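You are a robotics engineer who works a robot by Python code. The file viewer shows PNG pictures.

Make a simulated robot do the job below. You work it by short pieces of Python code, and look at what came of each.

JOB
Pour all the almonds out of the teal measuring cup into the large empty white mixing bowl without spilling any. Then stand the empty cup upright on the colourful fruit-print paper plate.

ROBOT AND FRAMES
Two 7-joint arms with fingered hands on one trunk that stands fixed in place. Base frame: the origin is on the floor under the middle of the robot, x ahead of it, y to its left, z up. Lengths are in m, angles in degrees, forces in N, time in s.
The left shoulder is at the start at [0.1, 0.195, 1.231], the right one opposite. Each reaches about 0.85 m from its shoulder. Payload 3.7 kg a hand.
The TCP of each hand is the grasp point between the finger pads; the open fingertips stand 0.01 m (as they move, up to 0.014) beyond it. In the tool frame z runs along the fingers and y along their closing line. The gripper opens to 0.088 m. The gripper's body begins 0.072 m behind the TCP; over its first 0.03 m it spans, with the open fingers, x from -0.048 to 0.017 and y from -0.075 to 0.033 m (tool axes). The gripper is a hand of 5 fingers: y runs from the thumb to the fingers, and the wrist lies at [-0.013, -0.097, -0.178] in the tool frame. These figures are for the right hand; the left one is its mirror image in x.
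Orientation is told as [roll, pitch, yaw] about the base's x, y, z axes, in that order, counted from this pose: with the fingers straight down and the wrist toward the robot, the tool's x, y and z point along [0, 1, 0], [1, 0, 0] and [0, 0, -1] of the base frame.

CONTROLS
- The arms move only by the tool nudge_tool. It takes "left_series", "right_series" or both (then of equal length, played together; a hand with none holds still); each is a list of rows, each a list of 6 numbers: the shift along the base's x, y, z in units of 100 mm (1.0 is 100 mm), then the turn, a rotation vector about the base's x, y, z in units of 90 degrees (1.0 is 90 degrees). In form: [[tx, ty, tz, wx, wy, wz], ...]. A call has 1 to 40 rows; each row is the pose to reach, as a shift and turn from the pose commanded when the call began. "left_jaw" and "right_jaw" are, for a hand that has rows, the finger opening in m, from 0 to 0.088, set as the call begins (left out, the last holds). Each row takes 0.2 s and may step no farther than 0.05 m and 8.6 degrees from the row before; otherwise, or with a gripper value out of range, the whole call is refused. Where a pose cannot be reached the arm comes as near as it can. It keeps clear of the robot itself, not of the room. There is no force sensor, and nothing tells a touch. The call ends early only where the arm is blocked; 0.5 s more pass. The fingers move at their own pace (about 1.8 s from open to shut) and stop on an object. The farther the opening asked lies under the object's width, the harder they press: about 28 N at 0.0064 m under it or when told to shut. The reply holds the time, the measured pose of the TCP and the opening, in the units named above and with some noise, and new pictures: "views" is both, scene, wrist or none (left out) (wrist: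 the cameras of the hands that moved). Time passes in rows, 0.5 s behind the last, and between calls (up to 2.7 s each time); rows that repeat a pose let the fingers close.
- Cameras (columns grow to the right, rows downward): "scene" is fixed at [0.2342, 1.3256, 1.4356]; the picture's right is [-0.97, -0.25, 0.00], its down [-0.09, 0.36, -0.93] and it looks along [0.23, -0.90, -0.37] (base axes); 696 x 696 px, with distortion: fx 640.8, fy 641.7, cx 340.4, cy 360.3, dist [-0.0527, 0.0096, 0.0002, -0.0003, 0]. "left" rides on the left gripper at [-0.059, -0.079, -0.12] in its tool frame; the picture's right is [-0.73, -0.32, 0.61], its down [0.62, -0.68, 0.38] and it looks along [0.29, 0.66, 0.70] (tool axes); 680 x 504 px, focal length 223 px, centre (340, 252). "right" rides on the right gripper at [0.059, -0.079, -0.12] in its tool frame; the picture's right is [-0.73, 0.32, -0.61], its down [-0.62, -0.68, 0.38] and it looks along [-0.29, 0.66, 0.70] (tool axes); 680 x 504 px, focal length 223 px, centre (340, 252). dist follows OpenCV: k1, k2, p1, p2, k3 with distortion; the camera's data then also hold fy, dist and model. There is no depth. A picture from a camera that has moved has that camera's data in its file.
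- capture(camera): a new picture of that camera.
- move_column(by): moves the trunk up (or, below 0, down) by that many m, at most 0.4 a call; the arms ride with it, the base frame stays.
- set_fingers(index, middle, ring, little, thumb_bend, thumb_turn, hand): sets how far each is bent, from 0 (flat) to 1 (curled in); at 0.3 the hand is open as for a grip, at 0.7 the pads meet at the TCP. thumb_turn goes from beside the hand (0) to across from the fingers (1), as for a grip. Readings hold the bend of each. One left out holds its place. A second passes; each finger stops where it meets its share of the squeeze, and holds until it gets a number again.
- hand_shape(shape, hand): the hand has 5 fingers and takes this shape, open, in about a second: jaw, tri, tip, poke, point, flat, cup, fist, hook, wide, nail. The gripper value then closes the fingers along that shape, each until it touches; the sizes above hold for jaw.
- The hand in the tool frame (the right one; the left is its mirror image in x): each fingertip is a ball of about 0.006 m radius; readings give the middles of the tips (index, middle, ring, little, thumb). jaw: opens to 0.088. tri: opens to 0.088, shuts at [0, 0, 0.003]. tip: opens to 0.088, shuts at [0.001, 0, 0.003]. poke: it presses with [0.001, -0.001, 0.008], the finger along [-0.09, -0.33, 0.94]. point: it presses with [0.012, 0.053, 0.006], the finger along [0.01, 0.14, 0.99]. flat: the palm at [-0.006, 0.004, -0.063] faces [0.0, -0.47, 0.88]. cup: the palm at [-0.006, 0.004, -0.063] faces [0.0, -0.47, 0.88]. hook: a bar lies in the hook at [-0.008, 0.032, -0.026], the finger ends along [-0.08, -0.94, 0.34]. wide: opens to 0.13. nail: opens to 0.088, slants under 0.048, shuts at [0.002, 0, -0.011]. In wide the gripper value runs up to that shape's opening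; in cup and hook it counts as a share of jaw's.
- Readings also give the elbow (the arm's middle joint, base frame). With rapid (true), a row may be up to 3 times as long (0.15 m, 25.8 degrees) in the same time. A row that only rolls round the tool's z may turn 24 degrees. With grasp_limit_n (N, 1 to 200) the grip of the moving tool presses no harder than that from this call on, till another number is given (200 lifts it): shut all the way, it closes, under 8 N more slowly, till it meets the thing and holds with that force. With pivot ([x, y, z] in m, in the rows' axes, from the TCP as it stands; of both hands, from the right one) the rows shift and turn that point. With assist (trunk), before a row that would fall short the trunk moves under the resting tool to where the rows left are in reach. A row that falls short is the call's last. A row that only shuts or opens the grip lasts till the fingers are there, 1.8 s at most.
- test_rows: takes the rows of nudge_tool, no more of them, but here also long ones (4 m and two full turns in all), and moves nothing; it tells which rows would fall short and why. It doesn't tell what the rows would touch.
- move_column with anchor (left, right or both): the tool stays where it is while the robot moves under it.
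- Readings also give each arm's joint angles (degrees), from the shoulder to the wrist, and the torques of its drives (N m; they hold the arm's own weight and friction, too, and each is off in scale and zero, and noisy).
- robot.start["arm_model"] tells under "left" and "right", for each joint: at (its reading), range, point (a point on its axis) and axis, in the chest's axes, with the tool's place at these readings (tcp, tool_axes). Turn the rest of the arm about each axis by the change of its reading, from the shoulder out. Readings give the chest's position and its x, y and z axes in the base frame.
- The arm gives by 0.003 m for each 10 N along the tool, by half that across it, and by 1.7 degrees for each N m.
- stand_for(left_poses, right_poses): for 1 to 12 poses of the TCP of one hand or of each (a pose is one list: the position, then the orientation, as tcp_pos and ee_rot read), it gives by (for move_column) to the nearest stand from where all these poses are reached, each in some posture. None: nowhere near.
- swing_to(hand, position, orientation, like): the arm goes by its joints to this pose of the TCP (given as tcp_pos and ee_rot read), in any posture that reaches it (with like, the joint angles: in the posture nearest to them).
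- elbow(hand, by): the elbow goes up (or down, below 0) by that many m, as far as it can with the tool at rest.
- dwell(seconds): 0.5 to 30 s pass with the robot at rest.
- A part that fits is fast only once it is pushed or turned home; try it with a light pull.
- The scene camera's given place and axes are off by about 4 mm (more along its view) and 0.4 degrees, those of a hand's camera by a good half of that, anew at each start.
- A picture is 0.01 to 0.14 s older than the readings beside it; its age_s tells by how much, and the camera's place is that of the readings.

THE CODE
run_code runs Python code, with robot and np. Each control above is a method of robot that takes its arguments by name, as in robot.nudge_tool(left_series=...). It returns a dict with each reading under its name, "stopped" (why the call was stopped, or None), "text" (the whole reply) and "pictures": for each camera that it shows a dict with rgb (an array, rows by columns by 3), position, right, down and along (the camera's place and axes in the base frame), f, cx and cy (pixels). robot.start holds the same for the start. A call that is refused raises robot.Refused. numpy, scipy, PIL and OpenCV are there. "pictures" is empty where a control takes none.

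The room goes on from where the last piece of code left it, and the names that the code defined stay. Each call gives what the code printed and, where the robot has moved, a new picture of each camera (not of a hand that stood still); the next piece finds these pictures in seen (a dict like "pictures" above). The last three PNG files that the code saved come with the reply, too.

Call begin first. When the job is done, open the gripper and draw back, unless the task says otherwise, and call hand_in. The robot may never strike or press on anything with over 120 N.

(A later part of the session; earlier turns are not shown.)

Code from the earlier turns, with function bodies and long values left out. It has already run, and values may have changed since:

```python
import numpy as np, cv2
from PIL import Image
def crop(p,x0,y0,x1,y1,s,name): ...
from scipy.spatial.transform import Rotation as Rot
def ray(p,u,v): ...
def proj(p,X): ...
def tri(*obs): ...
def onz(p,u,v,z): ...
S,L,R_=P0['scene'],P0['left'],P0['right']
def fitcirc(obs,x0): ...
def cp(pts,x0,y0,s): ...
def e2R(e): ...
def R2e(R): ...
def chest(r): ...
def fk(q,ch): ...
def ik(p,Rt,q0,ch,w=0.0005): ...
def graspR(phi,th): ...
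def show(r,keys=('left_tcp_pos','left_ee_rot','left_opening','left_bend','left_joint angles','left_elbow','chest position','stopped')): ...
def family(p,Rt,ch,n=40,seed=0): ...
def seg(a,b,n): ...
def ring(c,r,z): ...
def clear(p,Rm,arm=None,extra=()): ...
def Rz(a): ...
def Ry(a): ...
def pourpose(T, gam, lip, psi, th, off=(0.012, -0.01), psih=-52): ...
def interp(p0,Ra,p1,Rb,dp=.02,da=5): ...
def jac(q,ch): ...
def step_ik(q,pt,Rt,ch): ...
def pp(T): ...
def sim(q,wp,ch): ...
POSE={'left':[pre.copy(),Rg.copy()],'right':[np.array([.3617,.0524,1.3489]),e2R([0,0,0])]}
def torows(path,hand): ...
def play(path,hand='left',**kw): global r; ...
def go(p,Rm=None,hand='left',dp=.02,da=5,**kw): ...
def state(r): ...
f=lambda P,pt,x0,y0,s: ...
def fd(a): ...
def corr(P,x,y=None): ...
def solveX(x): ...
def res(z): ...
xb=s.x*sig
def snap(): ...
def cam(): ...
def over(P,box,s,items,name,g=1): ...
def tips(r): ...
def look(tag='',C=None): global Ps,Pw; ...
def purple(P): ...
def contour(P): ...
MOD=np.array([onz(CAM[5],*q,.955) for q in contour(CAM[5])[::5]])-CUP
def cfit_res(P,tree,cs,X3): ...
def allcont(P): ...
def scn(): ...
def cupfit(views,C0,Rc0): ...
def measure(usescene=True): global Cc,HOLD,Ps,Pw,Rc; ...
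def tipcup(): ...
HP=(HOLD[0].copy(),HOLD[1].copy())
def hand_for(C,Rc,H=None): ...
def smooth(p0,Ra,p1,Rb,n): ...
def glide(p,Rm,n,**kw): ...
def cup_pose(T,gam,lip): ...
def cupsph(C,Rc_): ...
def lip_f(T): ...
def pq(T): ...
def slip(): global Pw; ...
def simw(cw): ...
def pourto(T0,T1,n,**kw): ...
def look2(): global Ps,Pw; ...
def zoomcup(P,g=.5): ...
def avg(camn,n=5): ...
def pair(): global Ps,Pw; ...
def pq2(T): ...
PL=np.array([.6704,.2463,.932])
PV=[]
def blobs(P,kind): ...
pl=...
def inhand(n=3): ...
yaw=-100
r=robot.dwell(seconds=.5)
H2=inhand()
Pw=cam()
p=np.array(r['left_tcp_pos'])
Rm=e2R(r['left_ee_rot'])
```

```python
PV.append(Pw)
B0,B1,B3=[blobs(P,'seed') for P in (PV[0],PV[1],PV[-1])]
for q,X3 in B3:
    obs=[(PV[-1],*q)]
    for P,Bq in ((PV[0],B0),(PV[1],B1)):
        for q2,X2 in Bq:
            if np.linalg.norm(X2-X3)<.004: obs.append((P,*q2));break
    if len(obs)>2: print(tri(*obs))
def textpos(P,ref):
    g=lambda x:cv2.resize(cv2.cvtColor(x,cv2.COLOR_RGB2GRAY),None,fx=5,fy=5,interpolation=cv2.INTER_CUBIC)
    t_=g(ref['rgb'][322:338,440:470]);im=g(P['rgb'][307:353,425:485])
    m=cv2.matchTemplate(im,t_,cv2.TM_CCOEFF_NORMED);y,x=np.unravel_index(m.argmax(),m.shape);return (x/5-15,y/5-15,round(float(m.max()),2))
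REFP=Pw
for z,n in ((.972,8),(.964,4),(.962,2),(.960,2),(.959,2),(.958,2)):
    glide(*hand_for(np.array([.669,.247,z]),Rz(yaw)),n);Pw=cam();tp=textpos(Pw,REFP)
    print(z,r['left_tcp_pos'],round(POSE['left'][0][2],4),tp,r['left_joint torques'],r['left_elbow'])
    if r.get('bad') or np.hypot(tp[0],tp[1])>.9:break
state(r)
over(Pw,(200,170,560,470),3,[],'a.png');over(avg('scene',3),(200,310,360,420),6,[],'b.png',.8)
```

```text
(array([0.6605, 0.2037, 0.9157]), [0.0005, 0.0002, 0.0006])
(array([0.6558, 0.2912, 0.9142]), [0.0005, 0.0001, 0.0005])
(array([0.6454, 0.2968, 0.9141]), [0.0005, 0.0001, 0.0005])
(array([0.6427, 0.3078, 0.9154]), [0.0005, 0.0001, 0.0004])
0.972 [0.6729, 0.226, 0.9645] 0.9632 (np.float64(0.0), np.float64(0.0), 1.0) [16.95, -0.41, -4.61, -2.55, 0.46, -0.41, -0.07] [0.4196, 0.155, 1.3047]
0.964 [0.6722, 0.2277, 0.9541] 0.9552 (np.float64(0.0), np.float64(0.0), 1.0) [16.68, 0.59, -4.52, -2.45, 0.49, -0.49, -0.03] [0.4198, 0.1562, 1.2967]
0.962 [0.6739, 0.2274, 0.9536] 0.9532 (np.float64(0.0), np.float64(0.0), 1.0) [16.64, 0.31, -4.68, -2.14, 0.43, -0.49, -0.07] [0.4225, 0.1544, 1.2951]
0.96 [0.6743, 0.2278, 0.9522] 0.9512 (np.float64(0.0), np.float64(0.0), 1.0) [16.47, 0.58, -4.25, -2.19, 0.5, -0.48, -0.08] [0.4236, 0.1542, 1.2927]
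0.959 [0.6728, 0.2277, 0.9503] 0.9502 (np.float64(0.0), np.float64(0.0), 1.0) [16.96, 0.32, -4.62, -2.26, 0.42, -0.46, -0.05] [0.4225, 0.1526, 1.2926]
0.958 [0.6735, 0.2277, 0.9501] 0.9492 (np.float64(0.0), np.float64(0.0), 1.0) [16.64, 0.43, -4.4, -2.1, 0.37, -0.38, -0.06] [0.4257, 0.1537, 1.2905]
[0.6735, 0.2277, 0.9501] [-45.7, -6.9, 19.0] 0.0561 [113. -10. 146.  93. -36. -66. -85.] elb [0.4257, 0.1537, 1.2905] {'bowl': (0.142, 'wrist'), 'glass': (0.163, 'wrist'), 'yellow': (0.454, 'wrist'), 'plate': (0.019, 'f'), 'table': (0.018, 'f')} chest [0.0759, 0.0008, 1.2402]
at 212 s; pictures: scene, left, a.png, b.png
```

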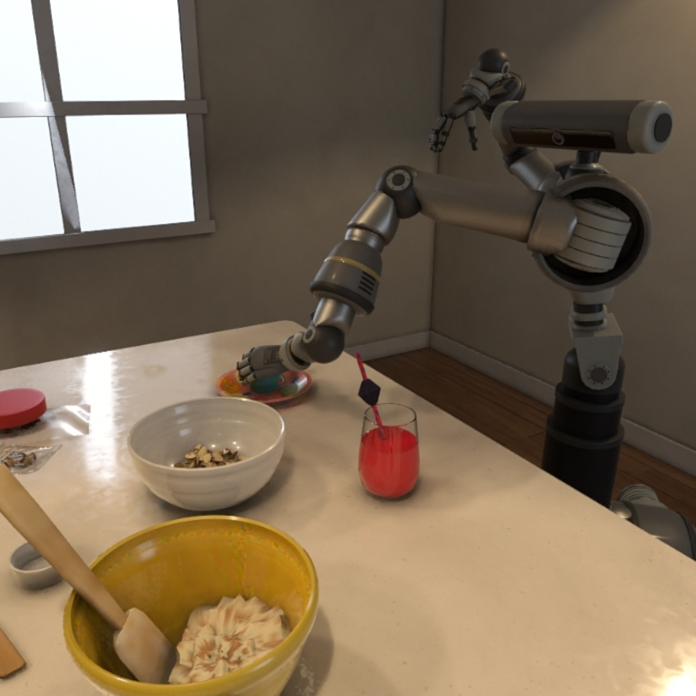

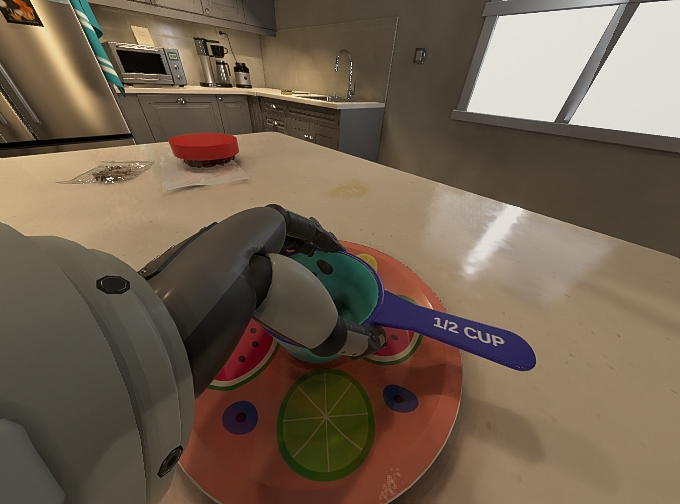

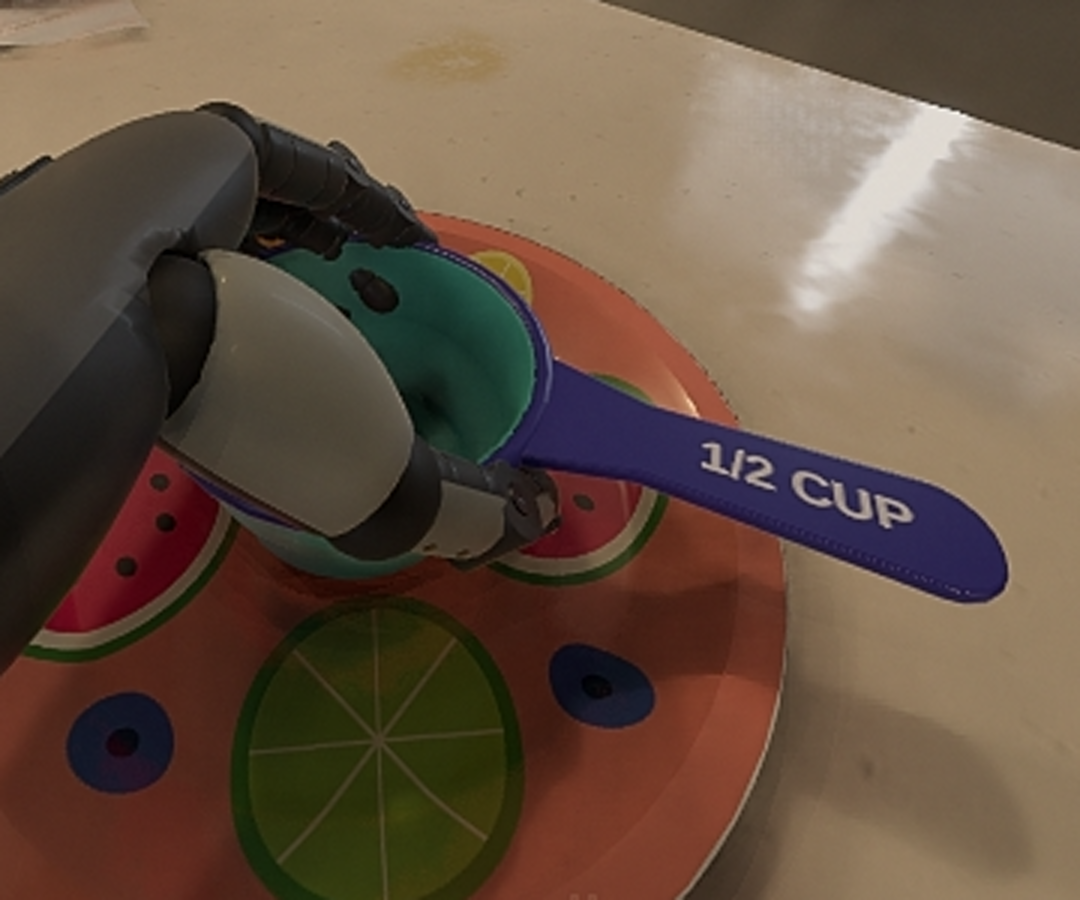

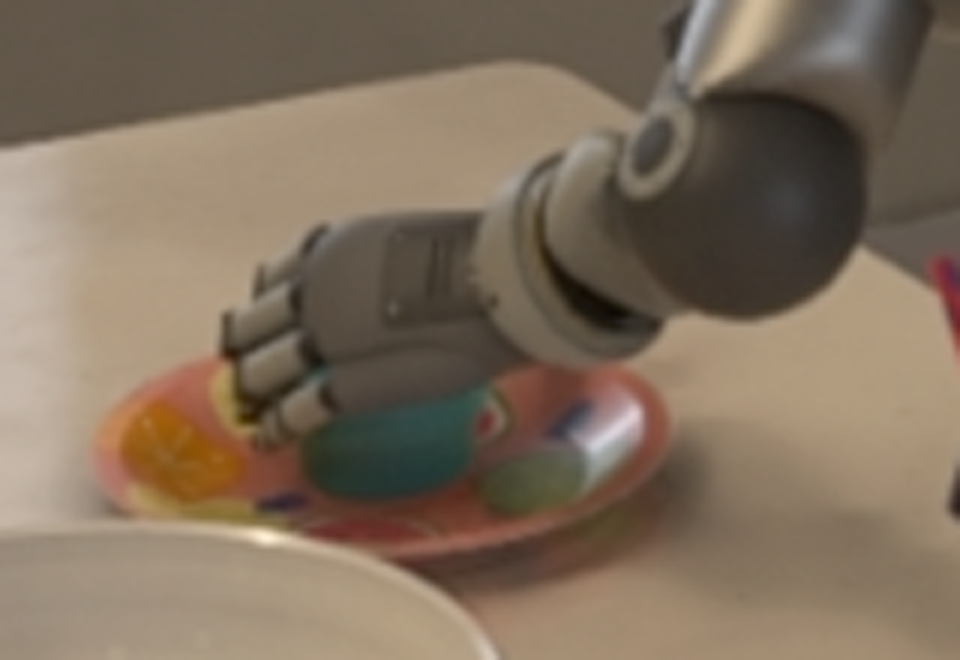

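```python
for z in (.957,.956,.955,.954,.953,.952):
    glide(*hand_for(np.array([.669,.247,z]),Rz(yaw)),2);Pw=cam();tp=textpos(Pw,REFP)
    print(z,r['left_tcp_pos'],round(POSE['left'][0][2],4),tp,r['left_joint torques'],r['left_bend'])
    if r.get('bad') or np.hypot(tp[0],tp[1])>.5:break
over(Pw,(200,170,560,470),3,[],'a.png');over(avg('scene',3),(200,310,360,420),6,[],'b.png',.8)
```

```text
0.957 [0.6734, 0.2277, 0.9499] 0.9482 (np.float64(0.1999999999999993), np.float64(0.0), 0.99) [15.68, 0.43, -4.28, -1.8, 0.29, -0.26, -0.11] [0.39, 0.43, 0.42, 0.44, 0.45, 0.97]
0.956 [0.6732, 0.2279, 0.9496] 0.9472 (np.float64(0.1999999999999993), np.float64(-0.1999999999999993), 0.98) [15.07, 0.16, -4.24, -1.81, 0.24, -0.17, -0.09] [0.39, 0.43, 0.42, 0.44, 0.45, 0.97]
0.955 [0.6728, 0.2279, 0.9482] 0.9462 (np.float64(0.40000000000000036), np.float64(-0.1999999999999993), 0.98) [14.06, 0.78, -4.33, -1.43, -0.12, 0.2, -0.01] [0.39, 0.43, 0.42, 0.44, 0.45, 0.97]
0.954 [0.6726, 0.2282, 0.9488] 0.9452 (np.float64(0.8000000000000007), np.float64(-0.5999999999999996), 0.98) [14.44, 0.43, -3.97, -1.36, 0.11, 0.27, -0.1] [0.39, 0.43, 0.42, 0.44, 0.45, 0.97]
at 214 s; pictures: scene, a.png, b.png
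```

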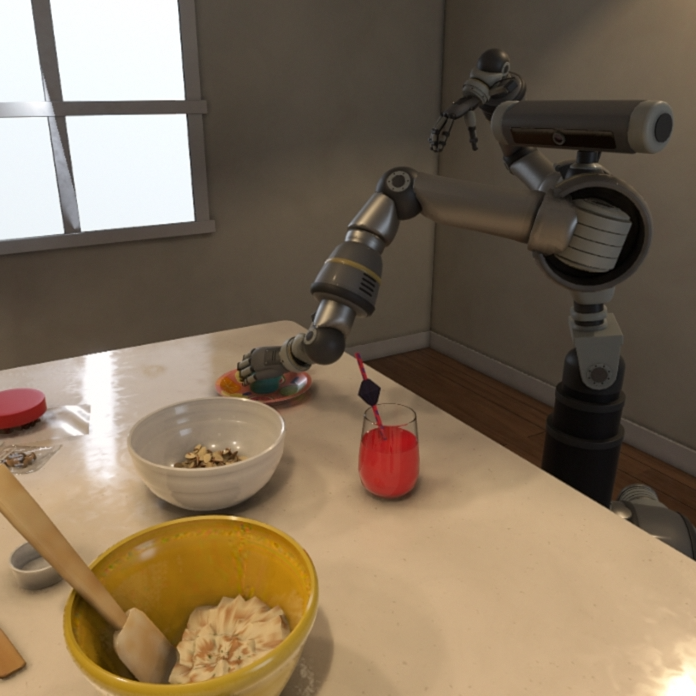

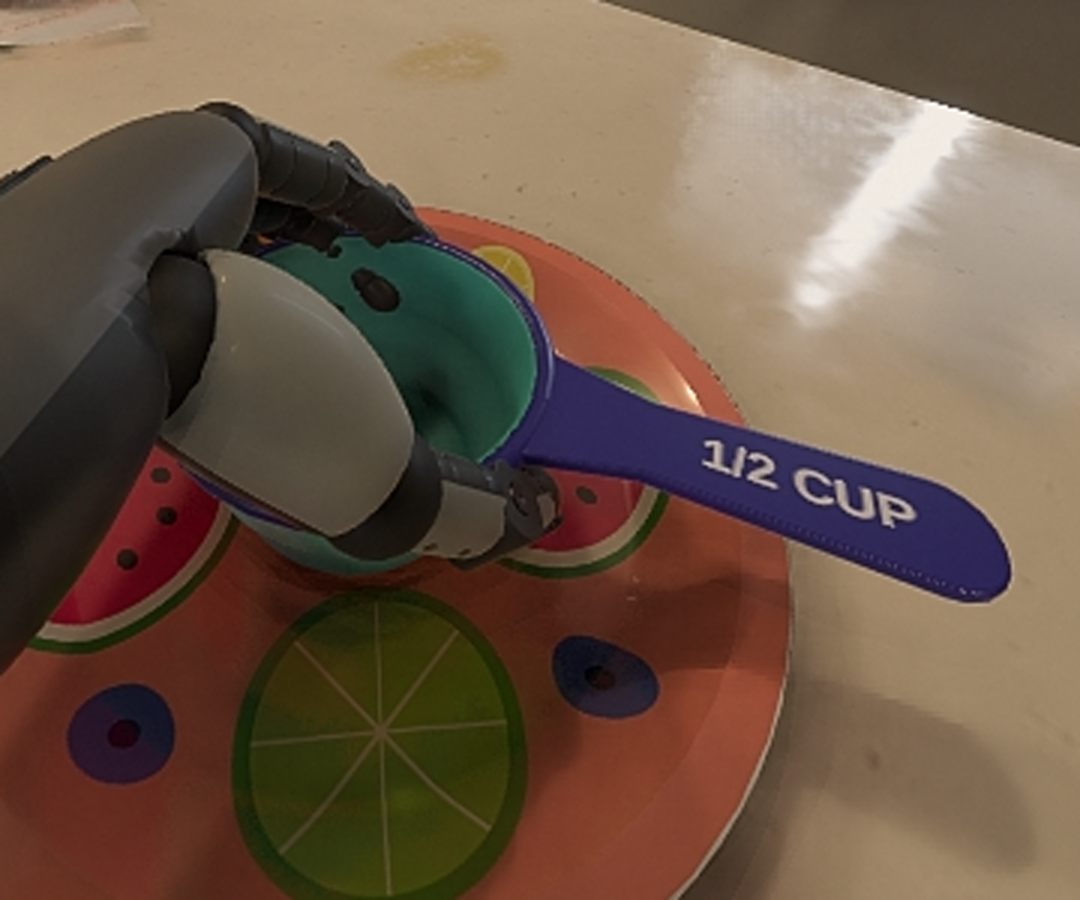

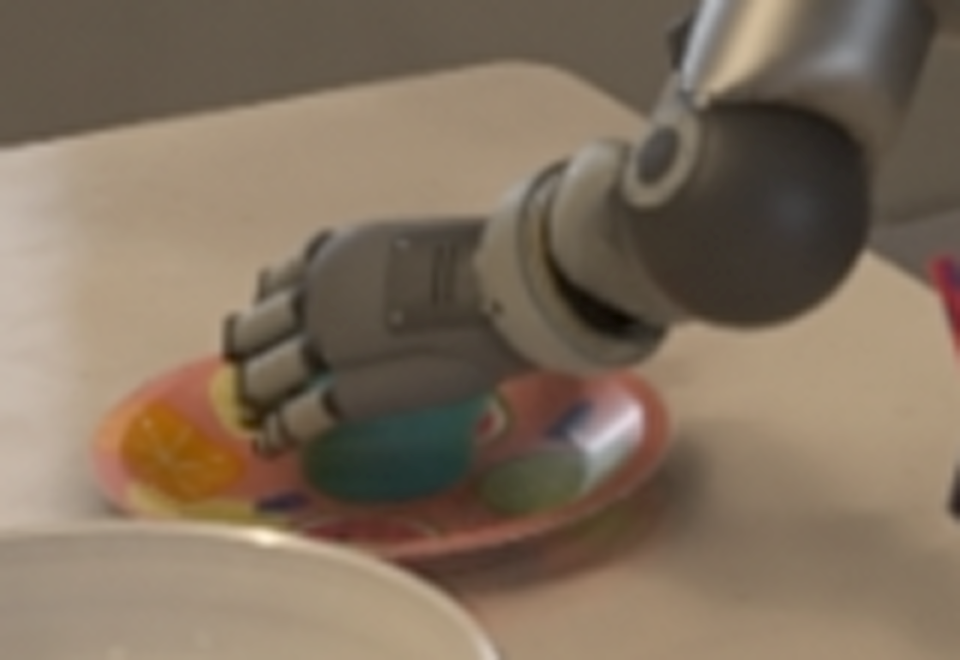

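```python
glide(*hand_for(np.array([.669,.247,.956]),Rz(yaw)),2);print(r['left_tcp_pos'],r['left_joint torques'])
ims=[]
for f_,t_ in ((.39,.42),(.35,.36),(.29,.28),(.21,.18)):
    r=robot.set_fingers(index=min(f_,.36),middle=f_,ring=f_,little=f_,thumb_bend=t_,hand='left');print(r['left_bend'],r['left_fingertips'][4],r['left_tcp_pos'])
    Pw=cam();print(textpos(Pw,REFP));ims.append(cv2.resize(Pw['rgb'][180:440,230:560],None,fx=2,fy=2,interpolation=cv2.INTER_CUBIC))
Image.fromarray((255*(np.vstack([np.hstack(ims[:2]),np.hstack(ims[2:])])/255.)**.7).astype(np.uint8)).save('a.png')
```

```text
[0.6734, 0.2281, 0.9485] [16.1, -0.43, -4.5, -1.23, 0.09, -0.11, -0.07]
[0.34, 0.39, 0.39, 0.38, 0.44, 0.98] [-0.0015, -0.0321, 0.0023] [0.6733, 0.2277, 0.9455]
(np.float64(-0.8000000000000007), np.float64(-3.8000000000000007), 0.98)
[0.32, 0.35, 0.35, 0.38, 0.36, 0.98] [-0.0003, -0.0402, 0.0035] [0.6732, 0.2278, 0.9455]
(np.float64(1.1999999999999993), np.float64(0.8000000000000007), 0.98)
[0.28, 0.28, 0.28, 0.31, 0.3, 0.97] [0.0011, -0.052, 0.0013] [0.6735, 0.2277, 0.9456]
(np.float64(0.5999999999999996), np.float64(0.40000000000000036), 0.98)
[0.21, 0.21, 0.21, 0.29, 0.23, 0.98] [0.0003, -0.0585, -0.0021] [0.6735, 0.2277, 0.9455]
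(np.float64(0.8000000000000007), np.float64(0.40000000000000036), 0.98)
at 220 s; pictures: scene, left, a.png
```

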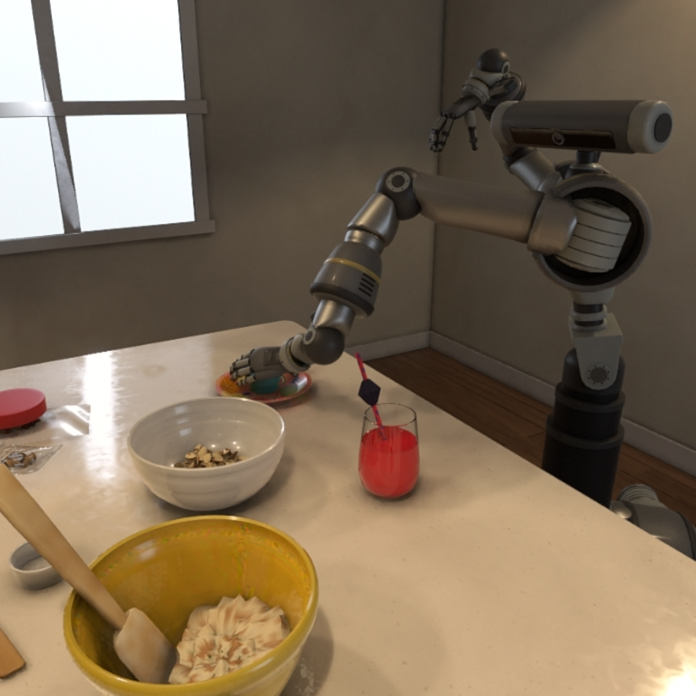

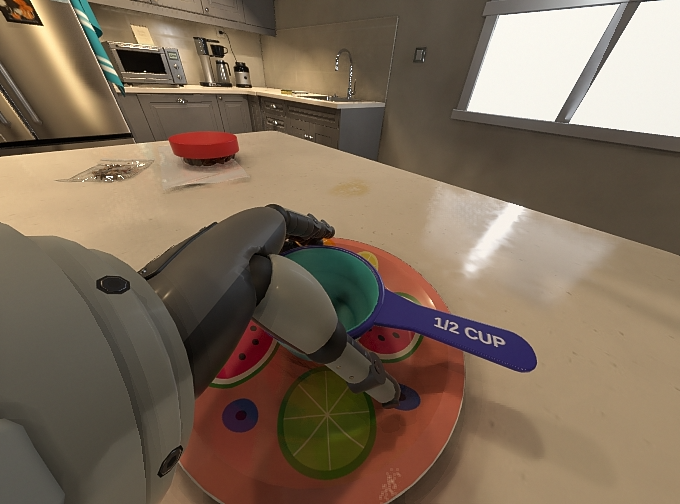

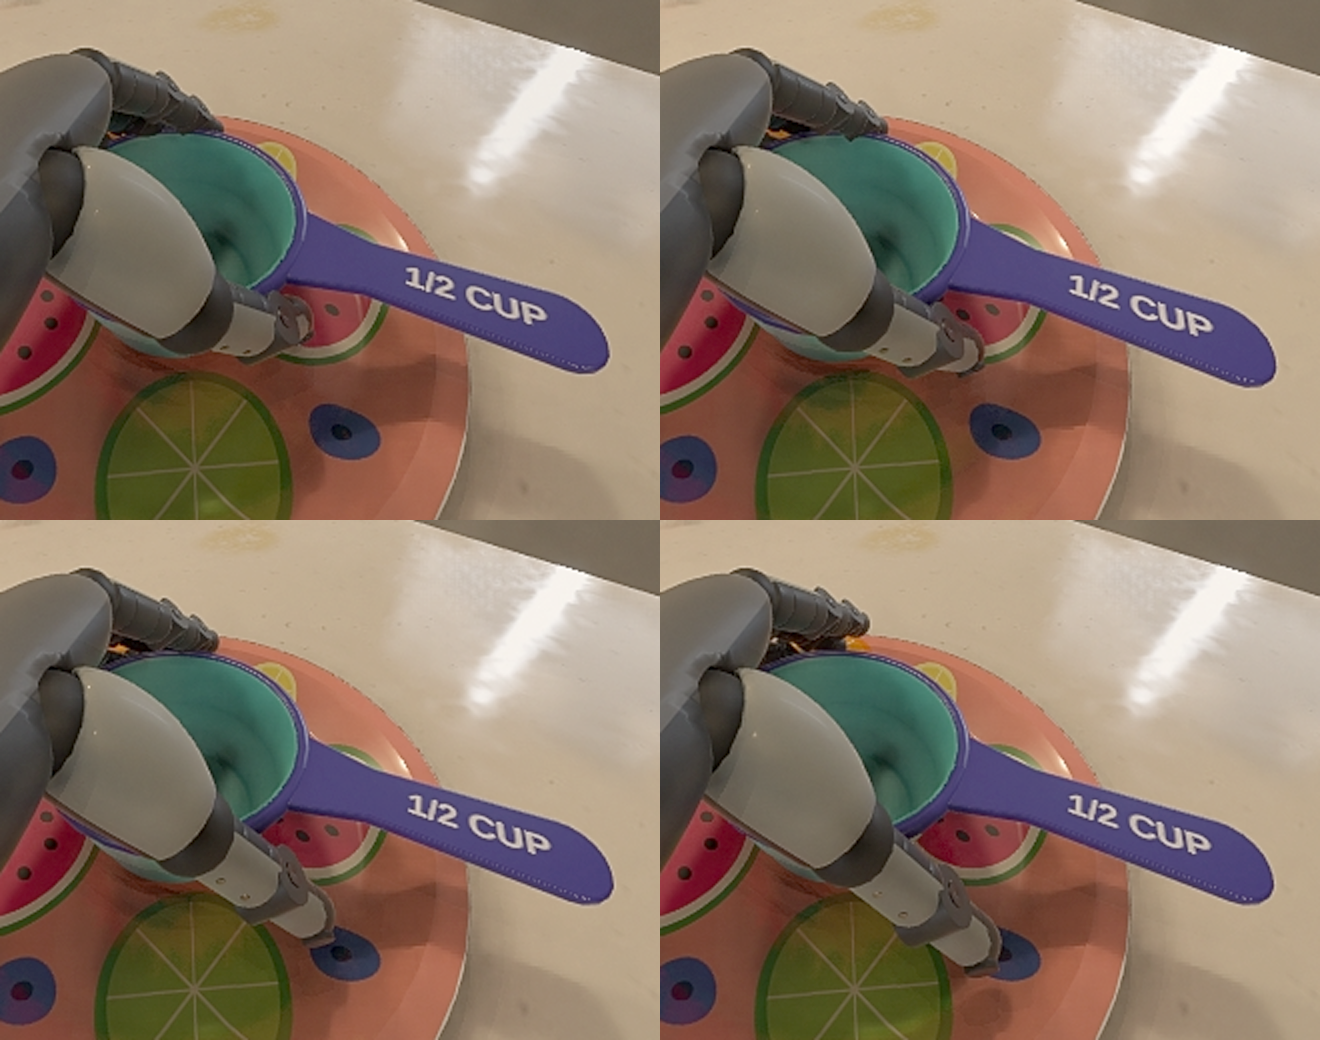

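```python
p0,Ra=POSE['left']
path=smooth(p0,Ra,p0+[0,0,.055],Ra,10);print(robot.test_rows(left_series=torows(path,'left'))['text'].split('\n')[0])
play(path);state(r)
path=smooth(*POSE['left'],np.array([.60,.29,1.07]),Ra,10);t_=robot.test_rows(left_series=torows(path,'left'))['text'];print(t_.split('\n')[0],clear(*path[-1]))
if t_.startswith('every') and clear(*path[-1])['glass'][0]>.06: play(path);state(r)
Pw=avg('left',3);over(Pw,(280,220,560,460),3.5,[],'a.png',.8);over(avg('scene',3),(200,310,360,420),6,[],'b.png',.8)
```

```text
every row is in reach
[0.6739, 0.2277, 1.0017] [-45.5, -6.9, 19.1] 0.1034 [121. -11. 146.  98. -41. -65. -82.] elb [0.4096, 0.1504, 1.3362] {'bowl': (0.156, 'flange'), 'glass': (0.164, 'wrist'), 'yellow': (0.458, 'wrist'), 'plate': (0.064, 'f'), 'table': (0.069, 'f')} chest [0.077, 0.0001, 1.2374]
every row is in reach {'bowl': (0.136, 'f'), 'glass': (0.092, 'wrist'), 'yellow': (0.408, 'wrist'), 'plate': (0.121, 'f'), 'table': (0.138, 'f')}
[0.6006, 0.2898, 1.0703] [-45.7, -6.8, 19.0] 0.1035 [136.  -1. 144. 112. -55. -70. -89.] elb [0.3779, 0.2105, 1.418] {'bowl': (0.136, 'f'), 'glass': (0.092, 'wrist'), 'yellow': (0.408, 'wrist'), 'plate': (0.121, 'f'), 'table': (0.138, 'f')} chest [0.0771, 0.0002, 1.2379]
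at 225 s; pictures: scene, left, a.png, b.png
```

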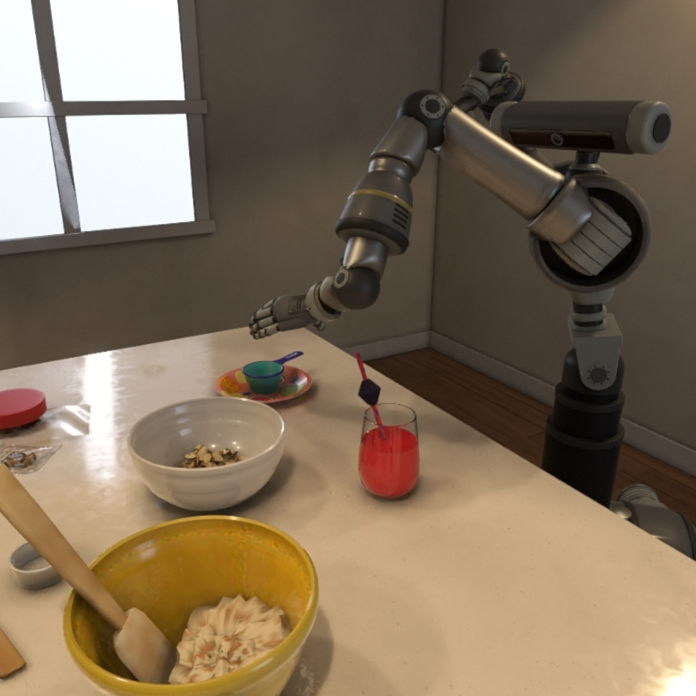

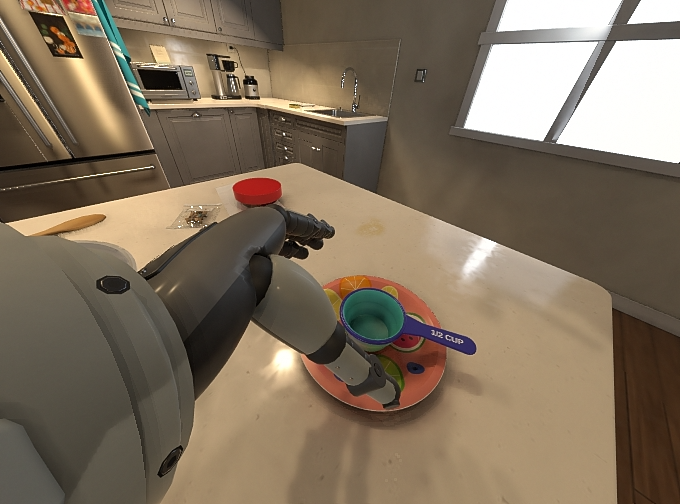

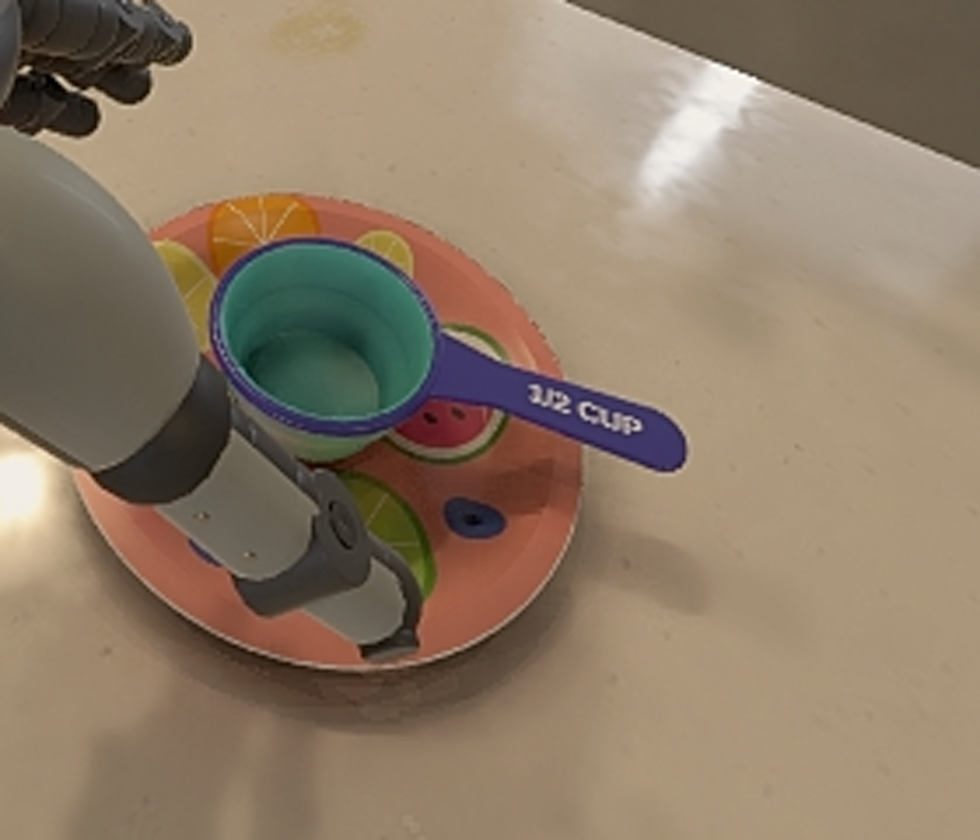

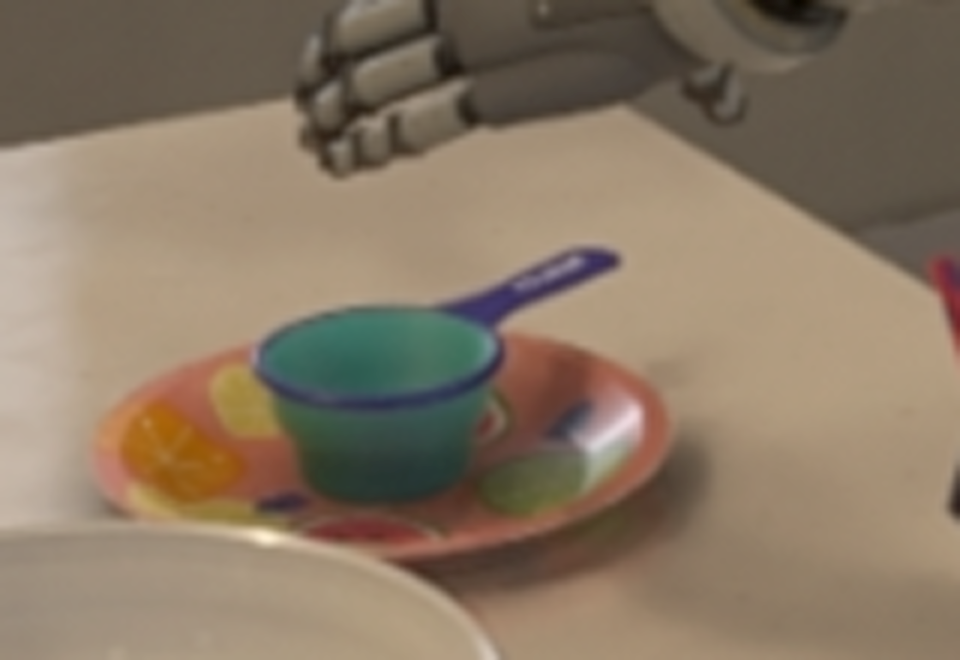

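```python
IV=[]
for p,Rm in [(np.array([.60,.36,1.20]),graspR(-55,50)),(np.array([.62,.58,1.22]),graspR(-20,60)),(np.array([.56,.72,1.24]),graspR(5,60))]:
    path=smooth(*POSE['left'],p,Rm,14);t_=robot.test_rows(left_series=torows(path,'left'))['text']
    cc=min(min(v[0] for v in clear(a,B).values()) for a,B in path);print(t_.split('\n')[0],cc)
    if not t_.startswith('every') or cc<.08:break
    play(path);c=state(r);IV.append(cam())
    if r.get('bad') or c['glass'][0]<.08:break
for P,n in zip(IV,'abc'): over(P,(160,100,680,504),2.2,[],n+'.png',.9)
```

```text
every row is in reach 0.092
[0.5996, 0.3612, 1.2004] [-40.0, -0.1, 34.7] 0.1039 [157.  -1. 139. 109. -80. -46. -58.] elb [0.2929, 0.2092, 1.5069] {'bowl': (0.182, 'f'), 'glass': (0.17, 'flange'), 'yellow': (0.425, 'f'), 'plate': (0.255, 'f'), 'table': (0.264, 'f')} chest [0.0761, 0.0006, 1.2387]
every row is in reach 0.165
[0.621, 0.5807, 1.2203] [-29.9, 0.3, 70.0] 0.1039 [138.   5. 117.  79. -99. -38.  -9.] elb [0.3606, 0.2534, 1.4352] {'bowl': (0.199, 'f'), 'glass': (0.196, 'flange'), 'yellow': (0.26, 'f'), 'plate': (0.342, 'f'), 'table': (0.287, 'f')} chest [0.0764, 0.0004, 1.2387]
every row is in reach 0.188
[0.5601, 0.7203, 1.2401] [-30.2, 0.1, 95.0] 0.1039 [ 129.   18.  101.   61. -110.  -43.   24.] elb [0.3659, 0.3233, 1.3822] {'bowl': (0.22, 'f'), 'glass': (0.225, 'fore'), 'yellow': (0.188, 'f'), 'plate': (0.441, 'up'), 'table': (0.306, 'f')} chest [0.0763, 0.0, 1.2395]
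at 234 s; pictures: scene, left, a.png, b.png, c.png
```

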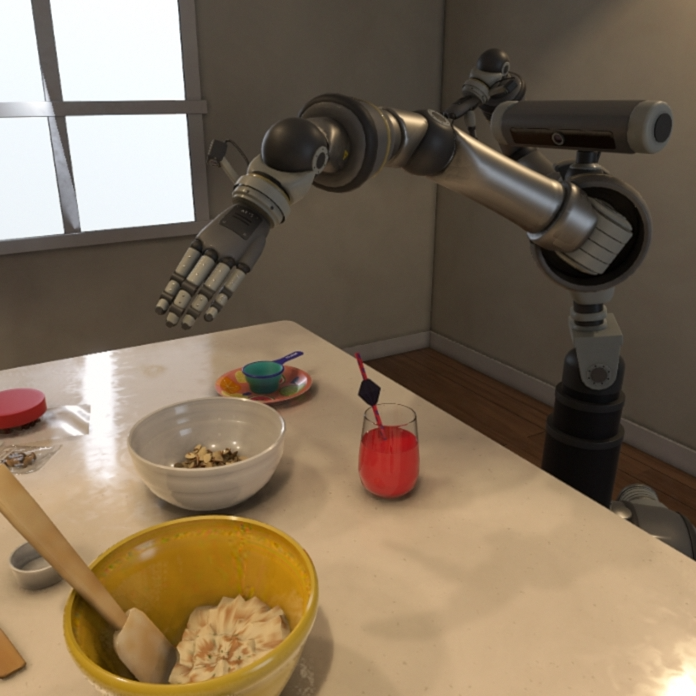

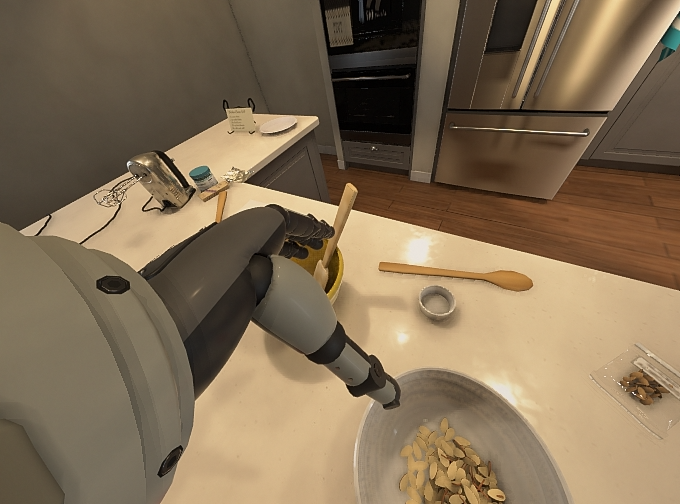

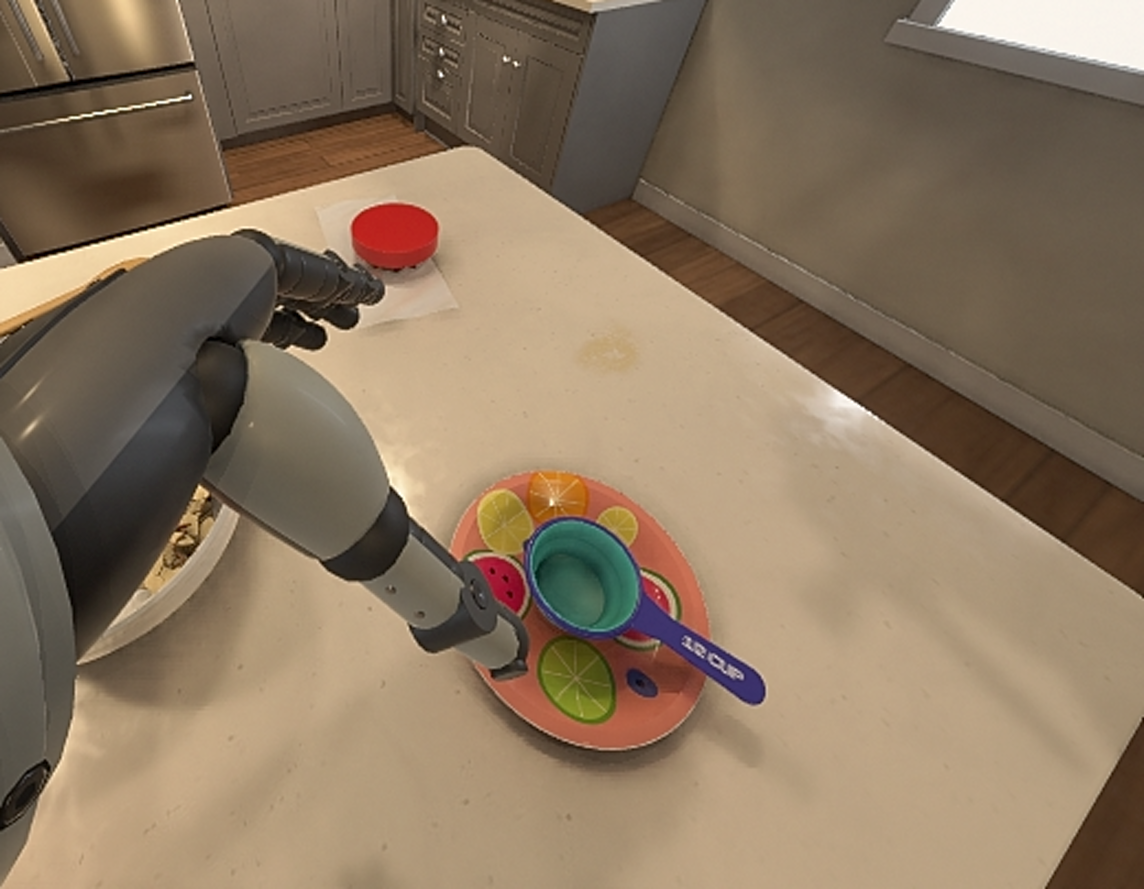

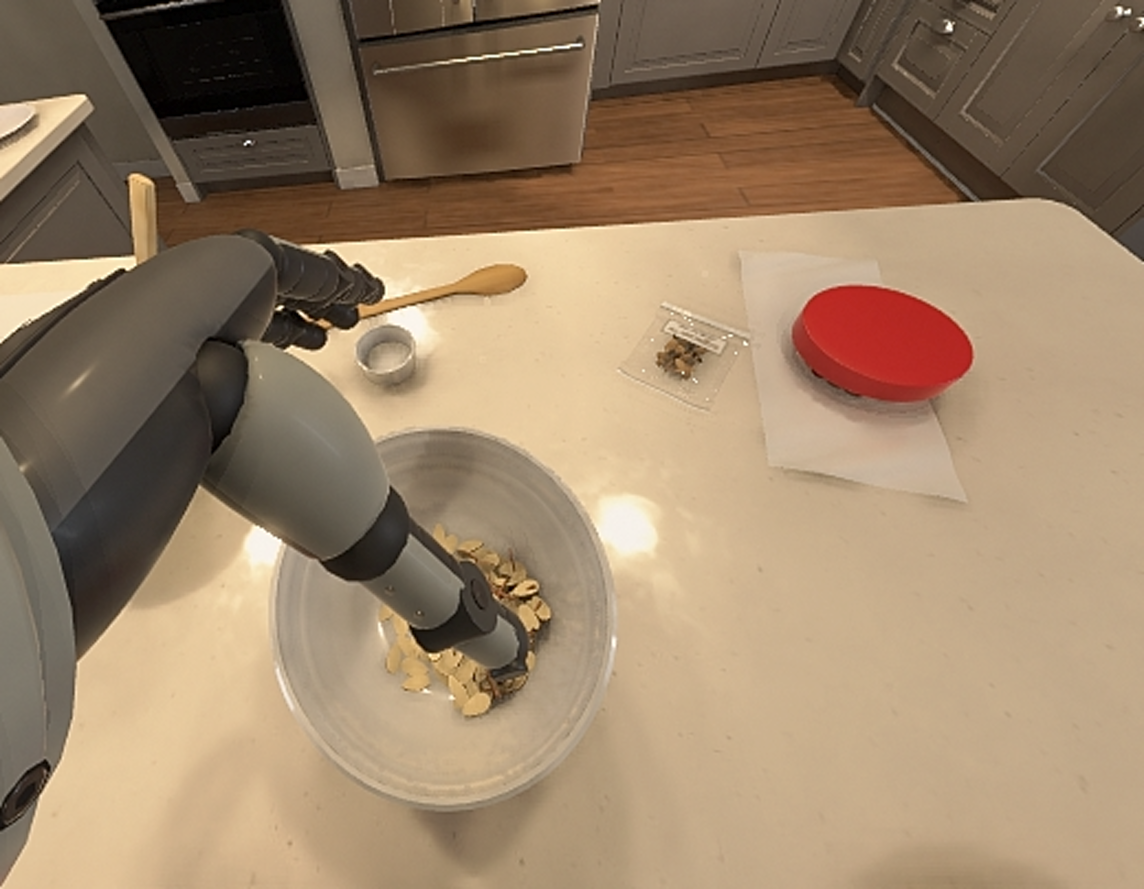

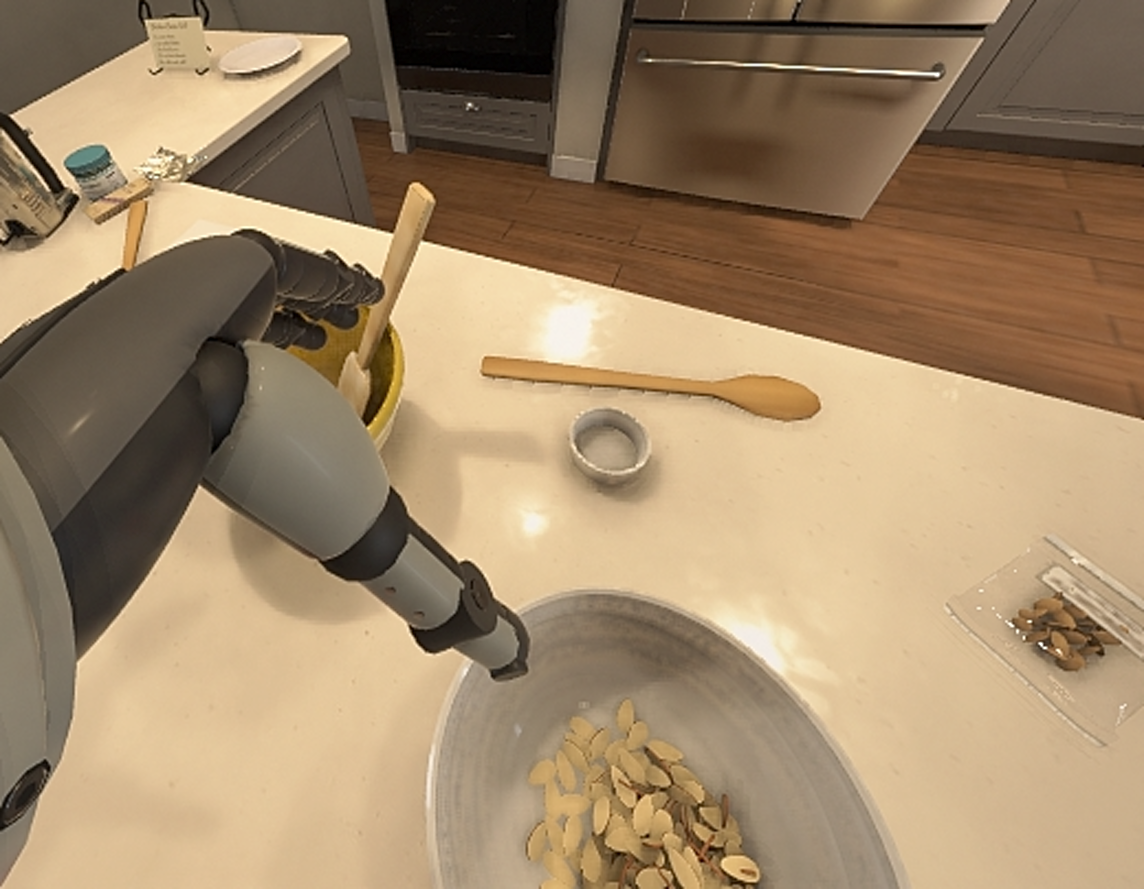

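```python
path=smooth(*POSE['left'],np.array([.40,.62,1.34]),graspR(-10,65),12);t_=robot.test_rows(left_series=torows(path,'left'))['text']
cc=min(min(v[0] for v in clear(a,B).values()) for a,B in path);print(t_.split('\n')[0],cc)
if t_.startswith('every') and cc>.1: play(path);state(r)
r=robot.hand_shape(shape='jaw',hand='left');r=robot.dwell(seconds=2);print(r['left_opening'],r['right_opening'])
Ps=avg('scene',3)
d=np.abs(Ps['rgb'].astype(int)-S['rgb'].astype(int)).max(2)
Image.fromarray(np.hstack([Ps['rgb'][300:],np.repeat(np.clip(d[300:]*4,0,255).astype(np.uint8)[...,None],3,2)])).save('a.png')
over(Ps,(100,330,560,660),2.6,[],'b.png')
```

```text
every row is in reach 0.189
[0.4009, 0.6199, 1.3399] [-25.0, -0.1, 80.0] 0.1039 [ 155.    1.   94.   95. -112.  -52.  -16.] elb [0.2849, 0.2311, 1.51] {'bowl': (0.334, 'f'), 'glass': (0.231, 'f'), 'yellow': (0.319, 'f'), 'plate': (0.514, 'up'), 'table': (0.408, 'f')} chest [0.0776, 0.0006, 1.2373]
0.0811 0.0879
at 241 s; pictures: scene, left, a.png, b.png
```

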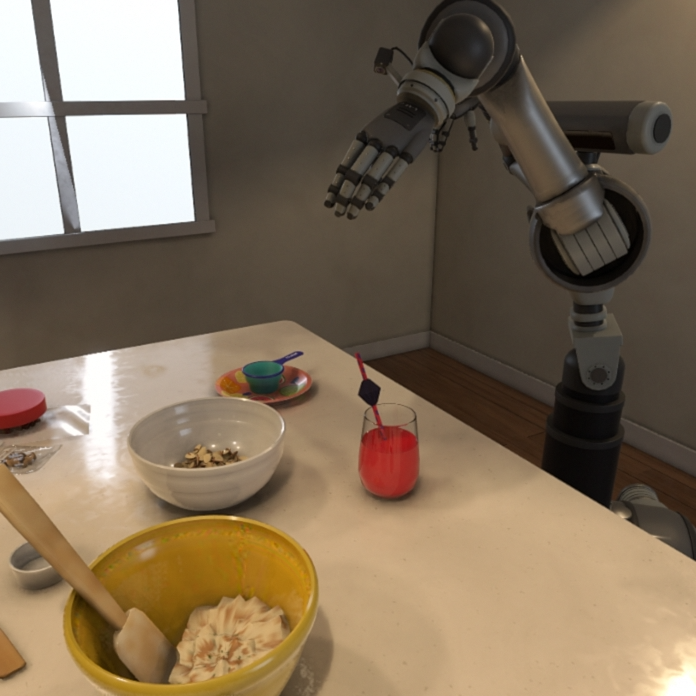

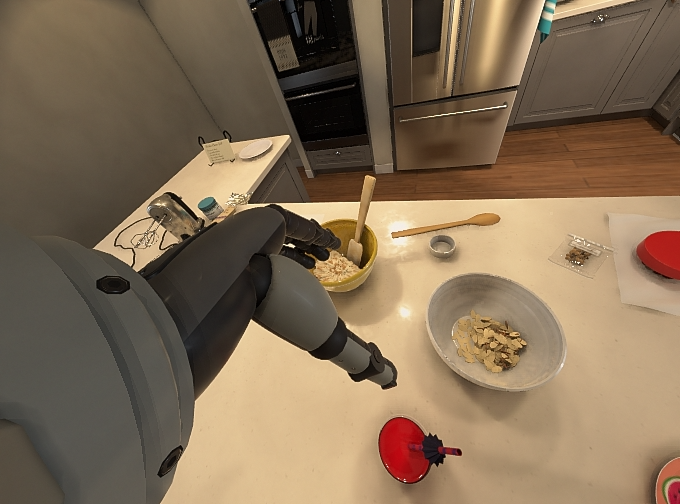

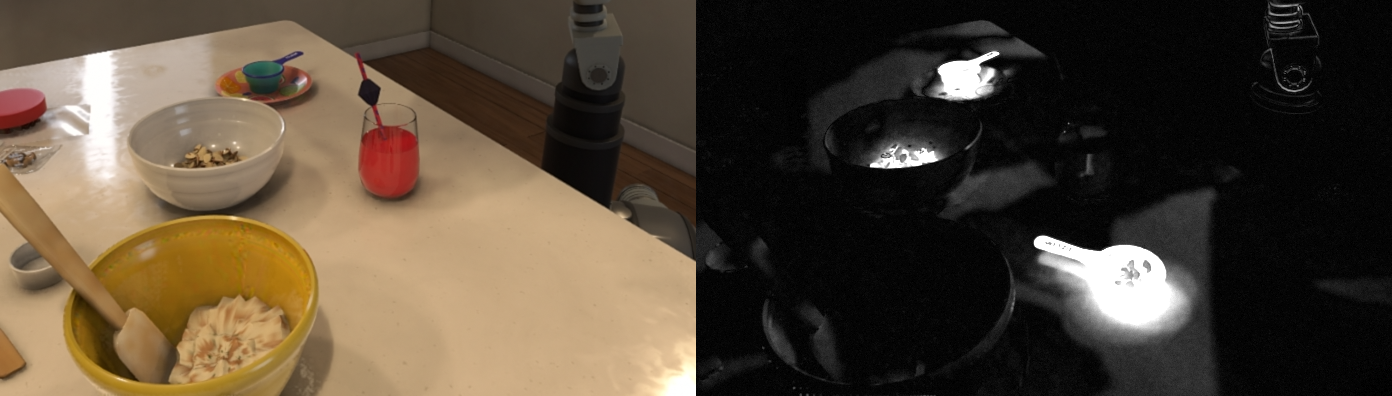

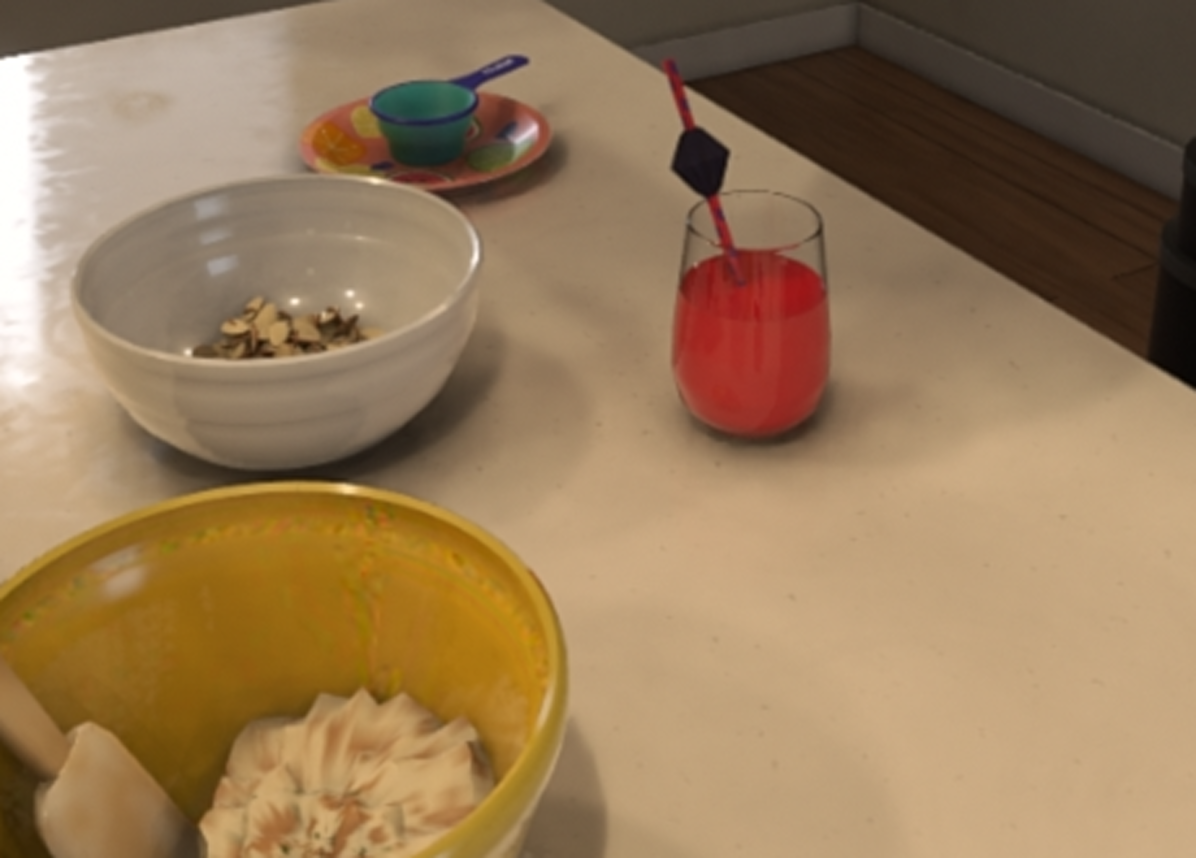

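Request:
hand_in()

```text
Handed in.
```

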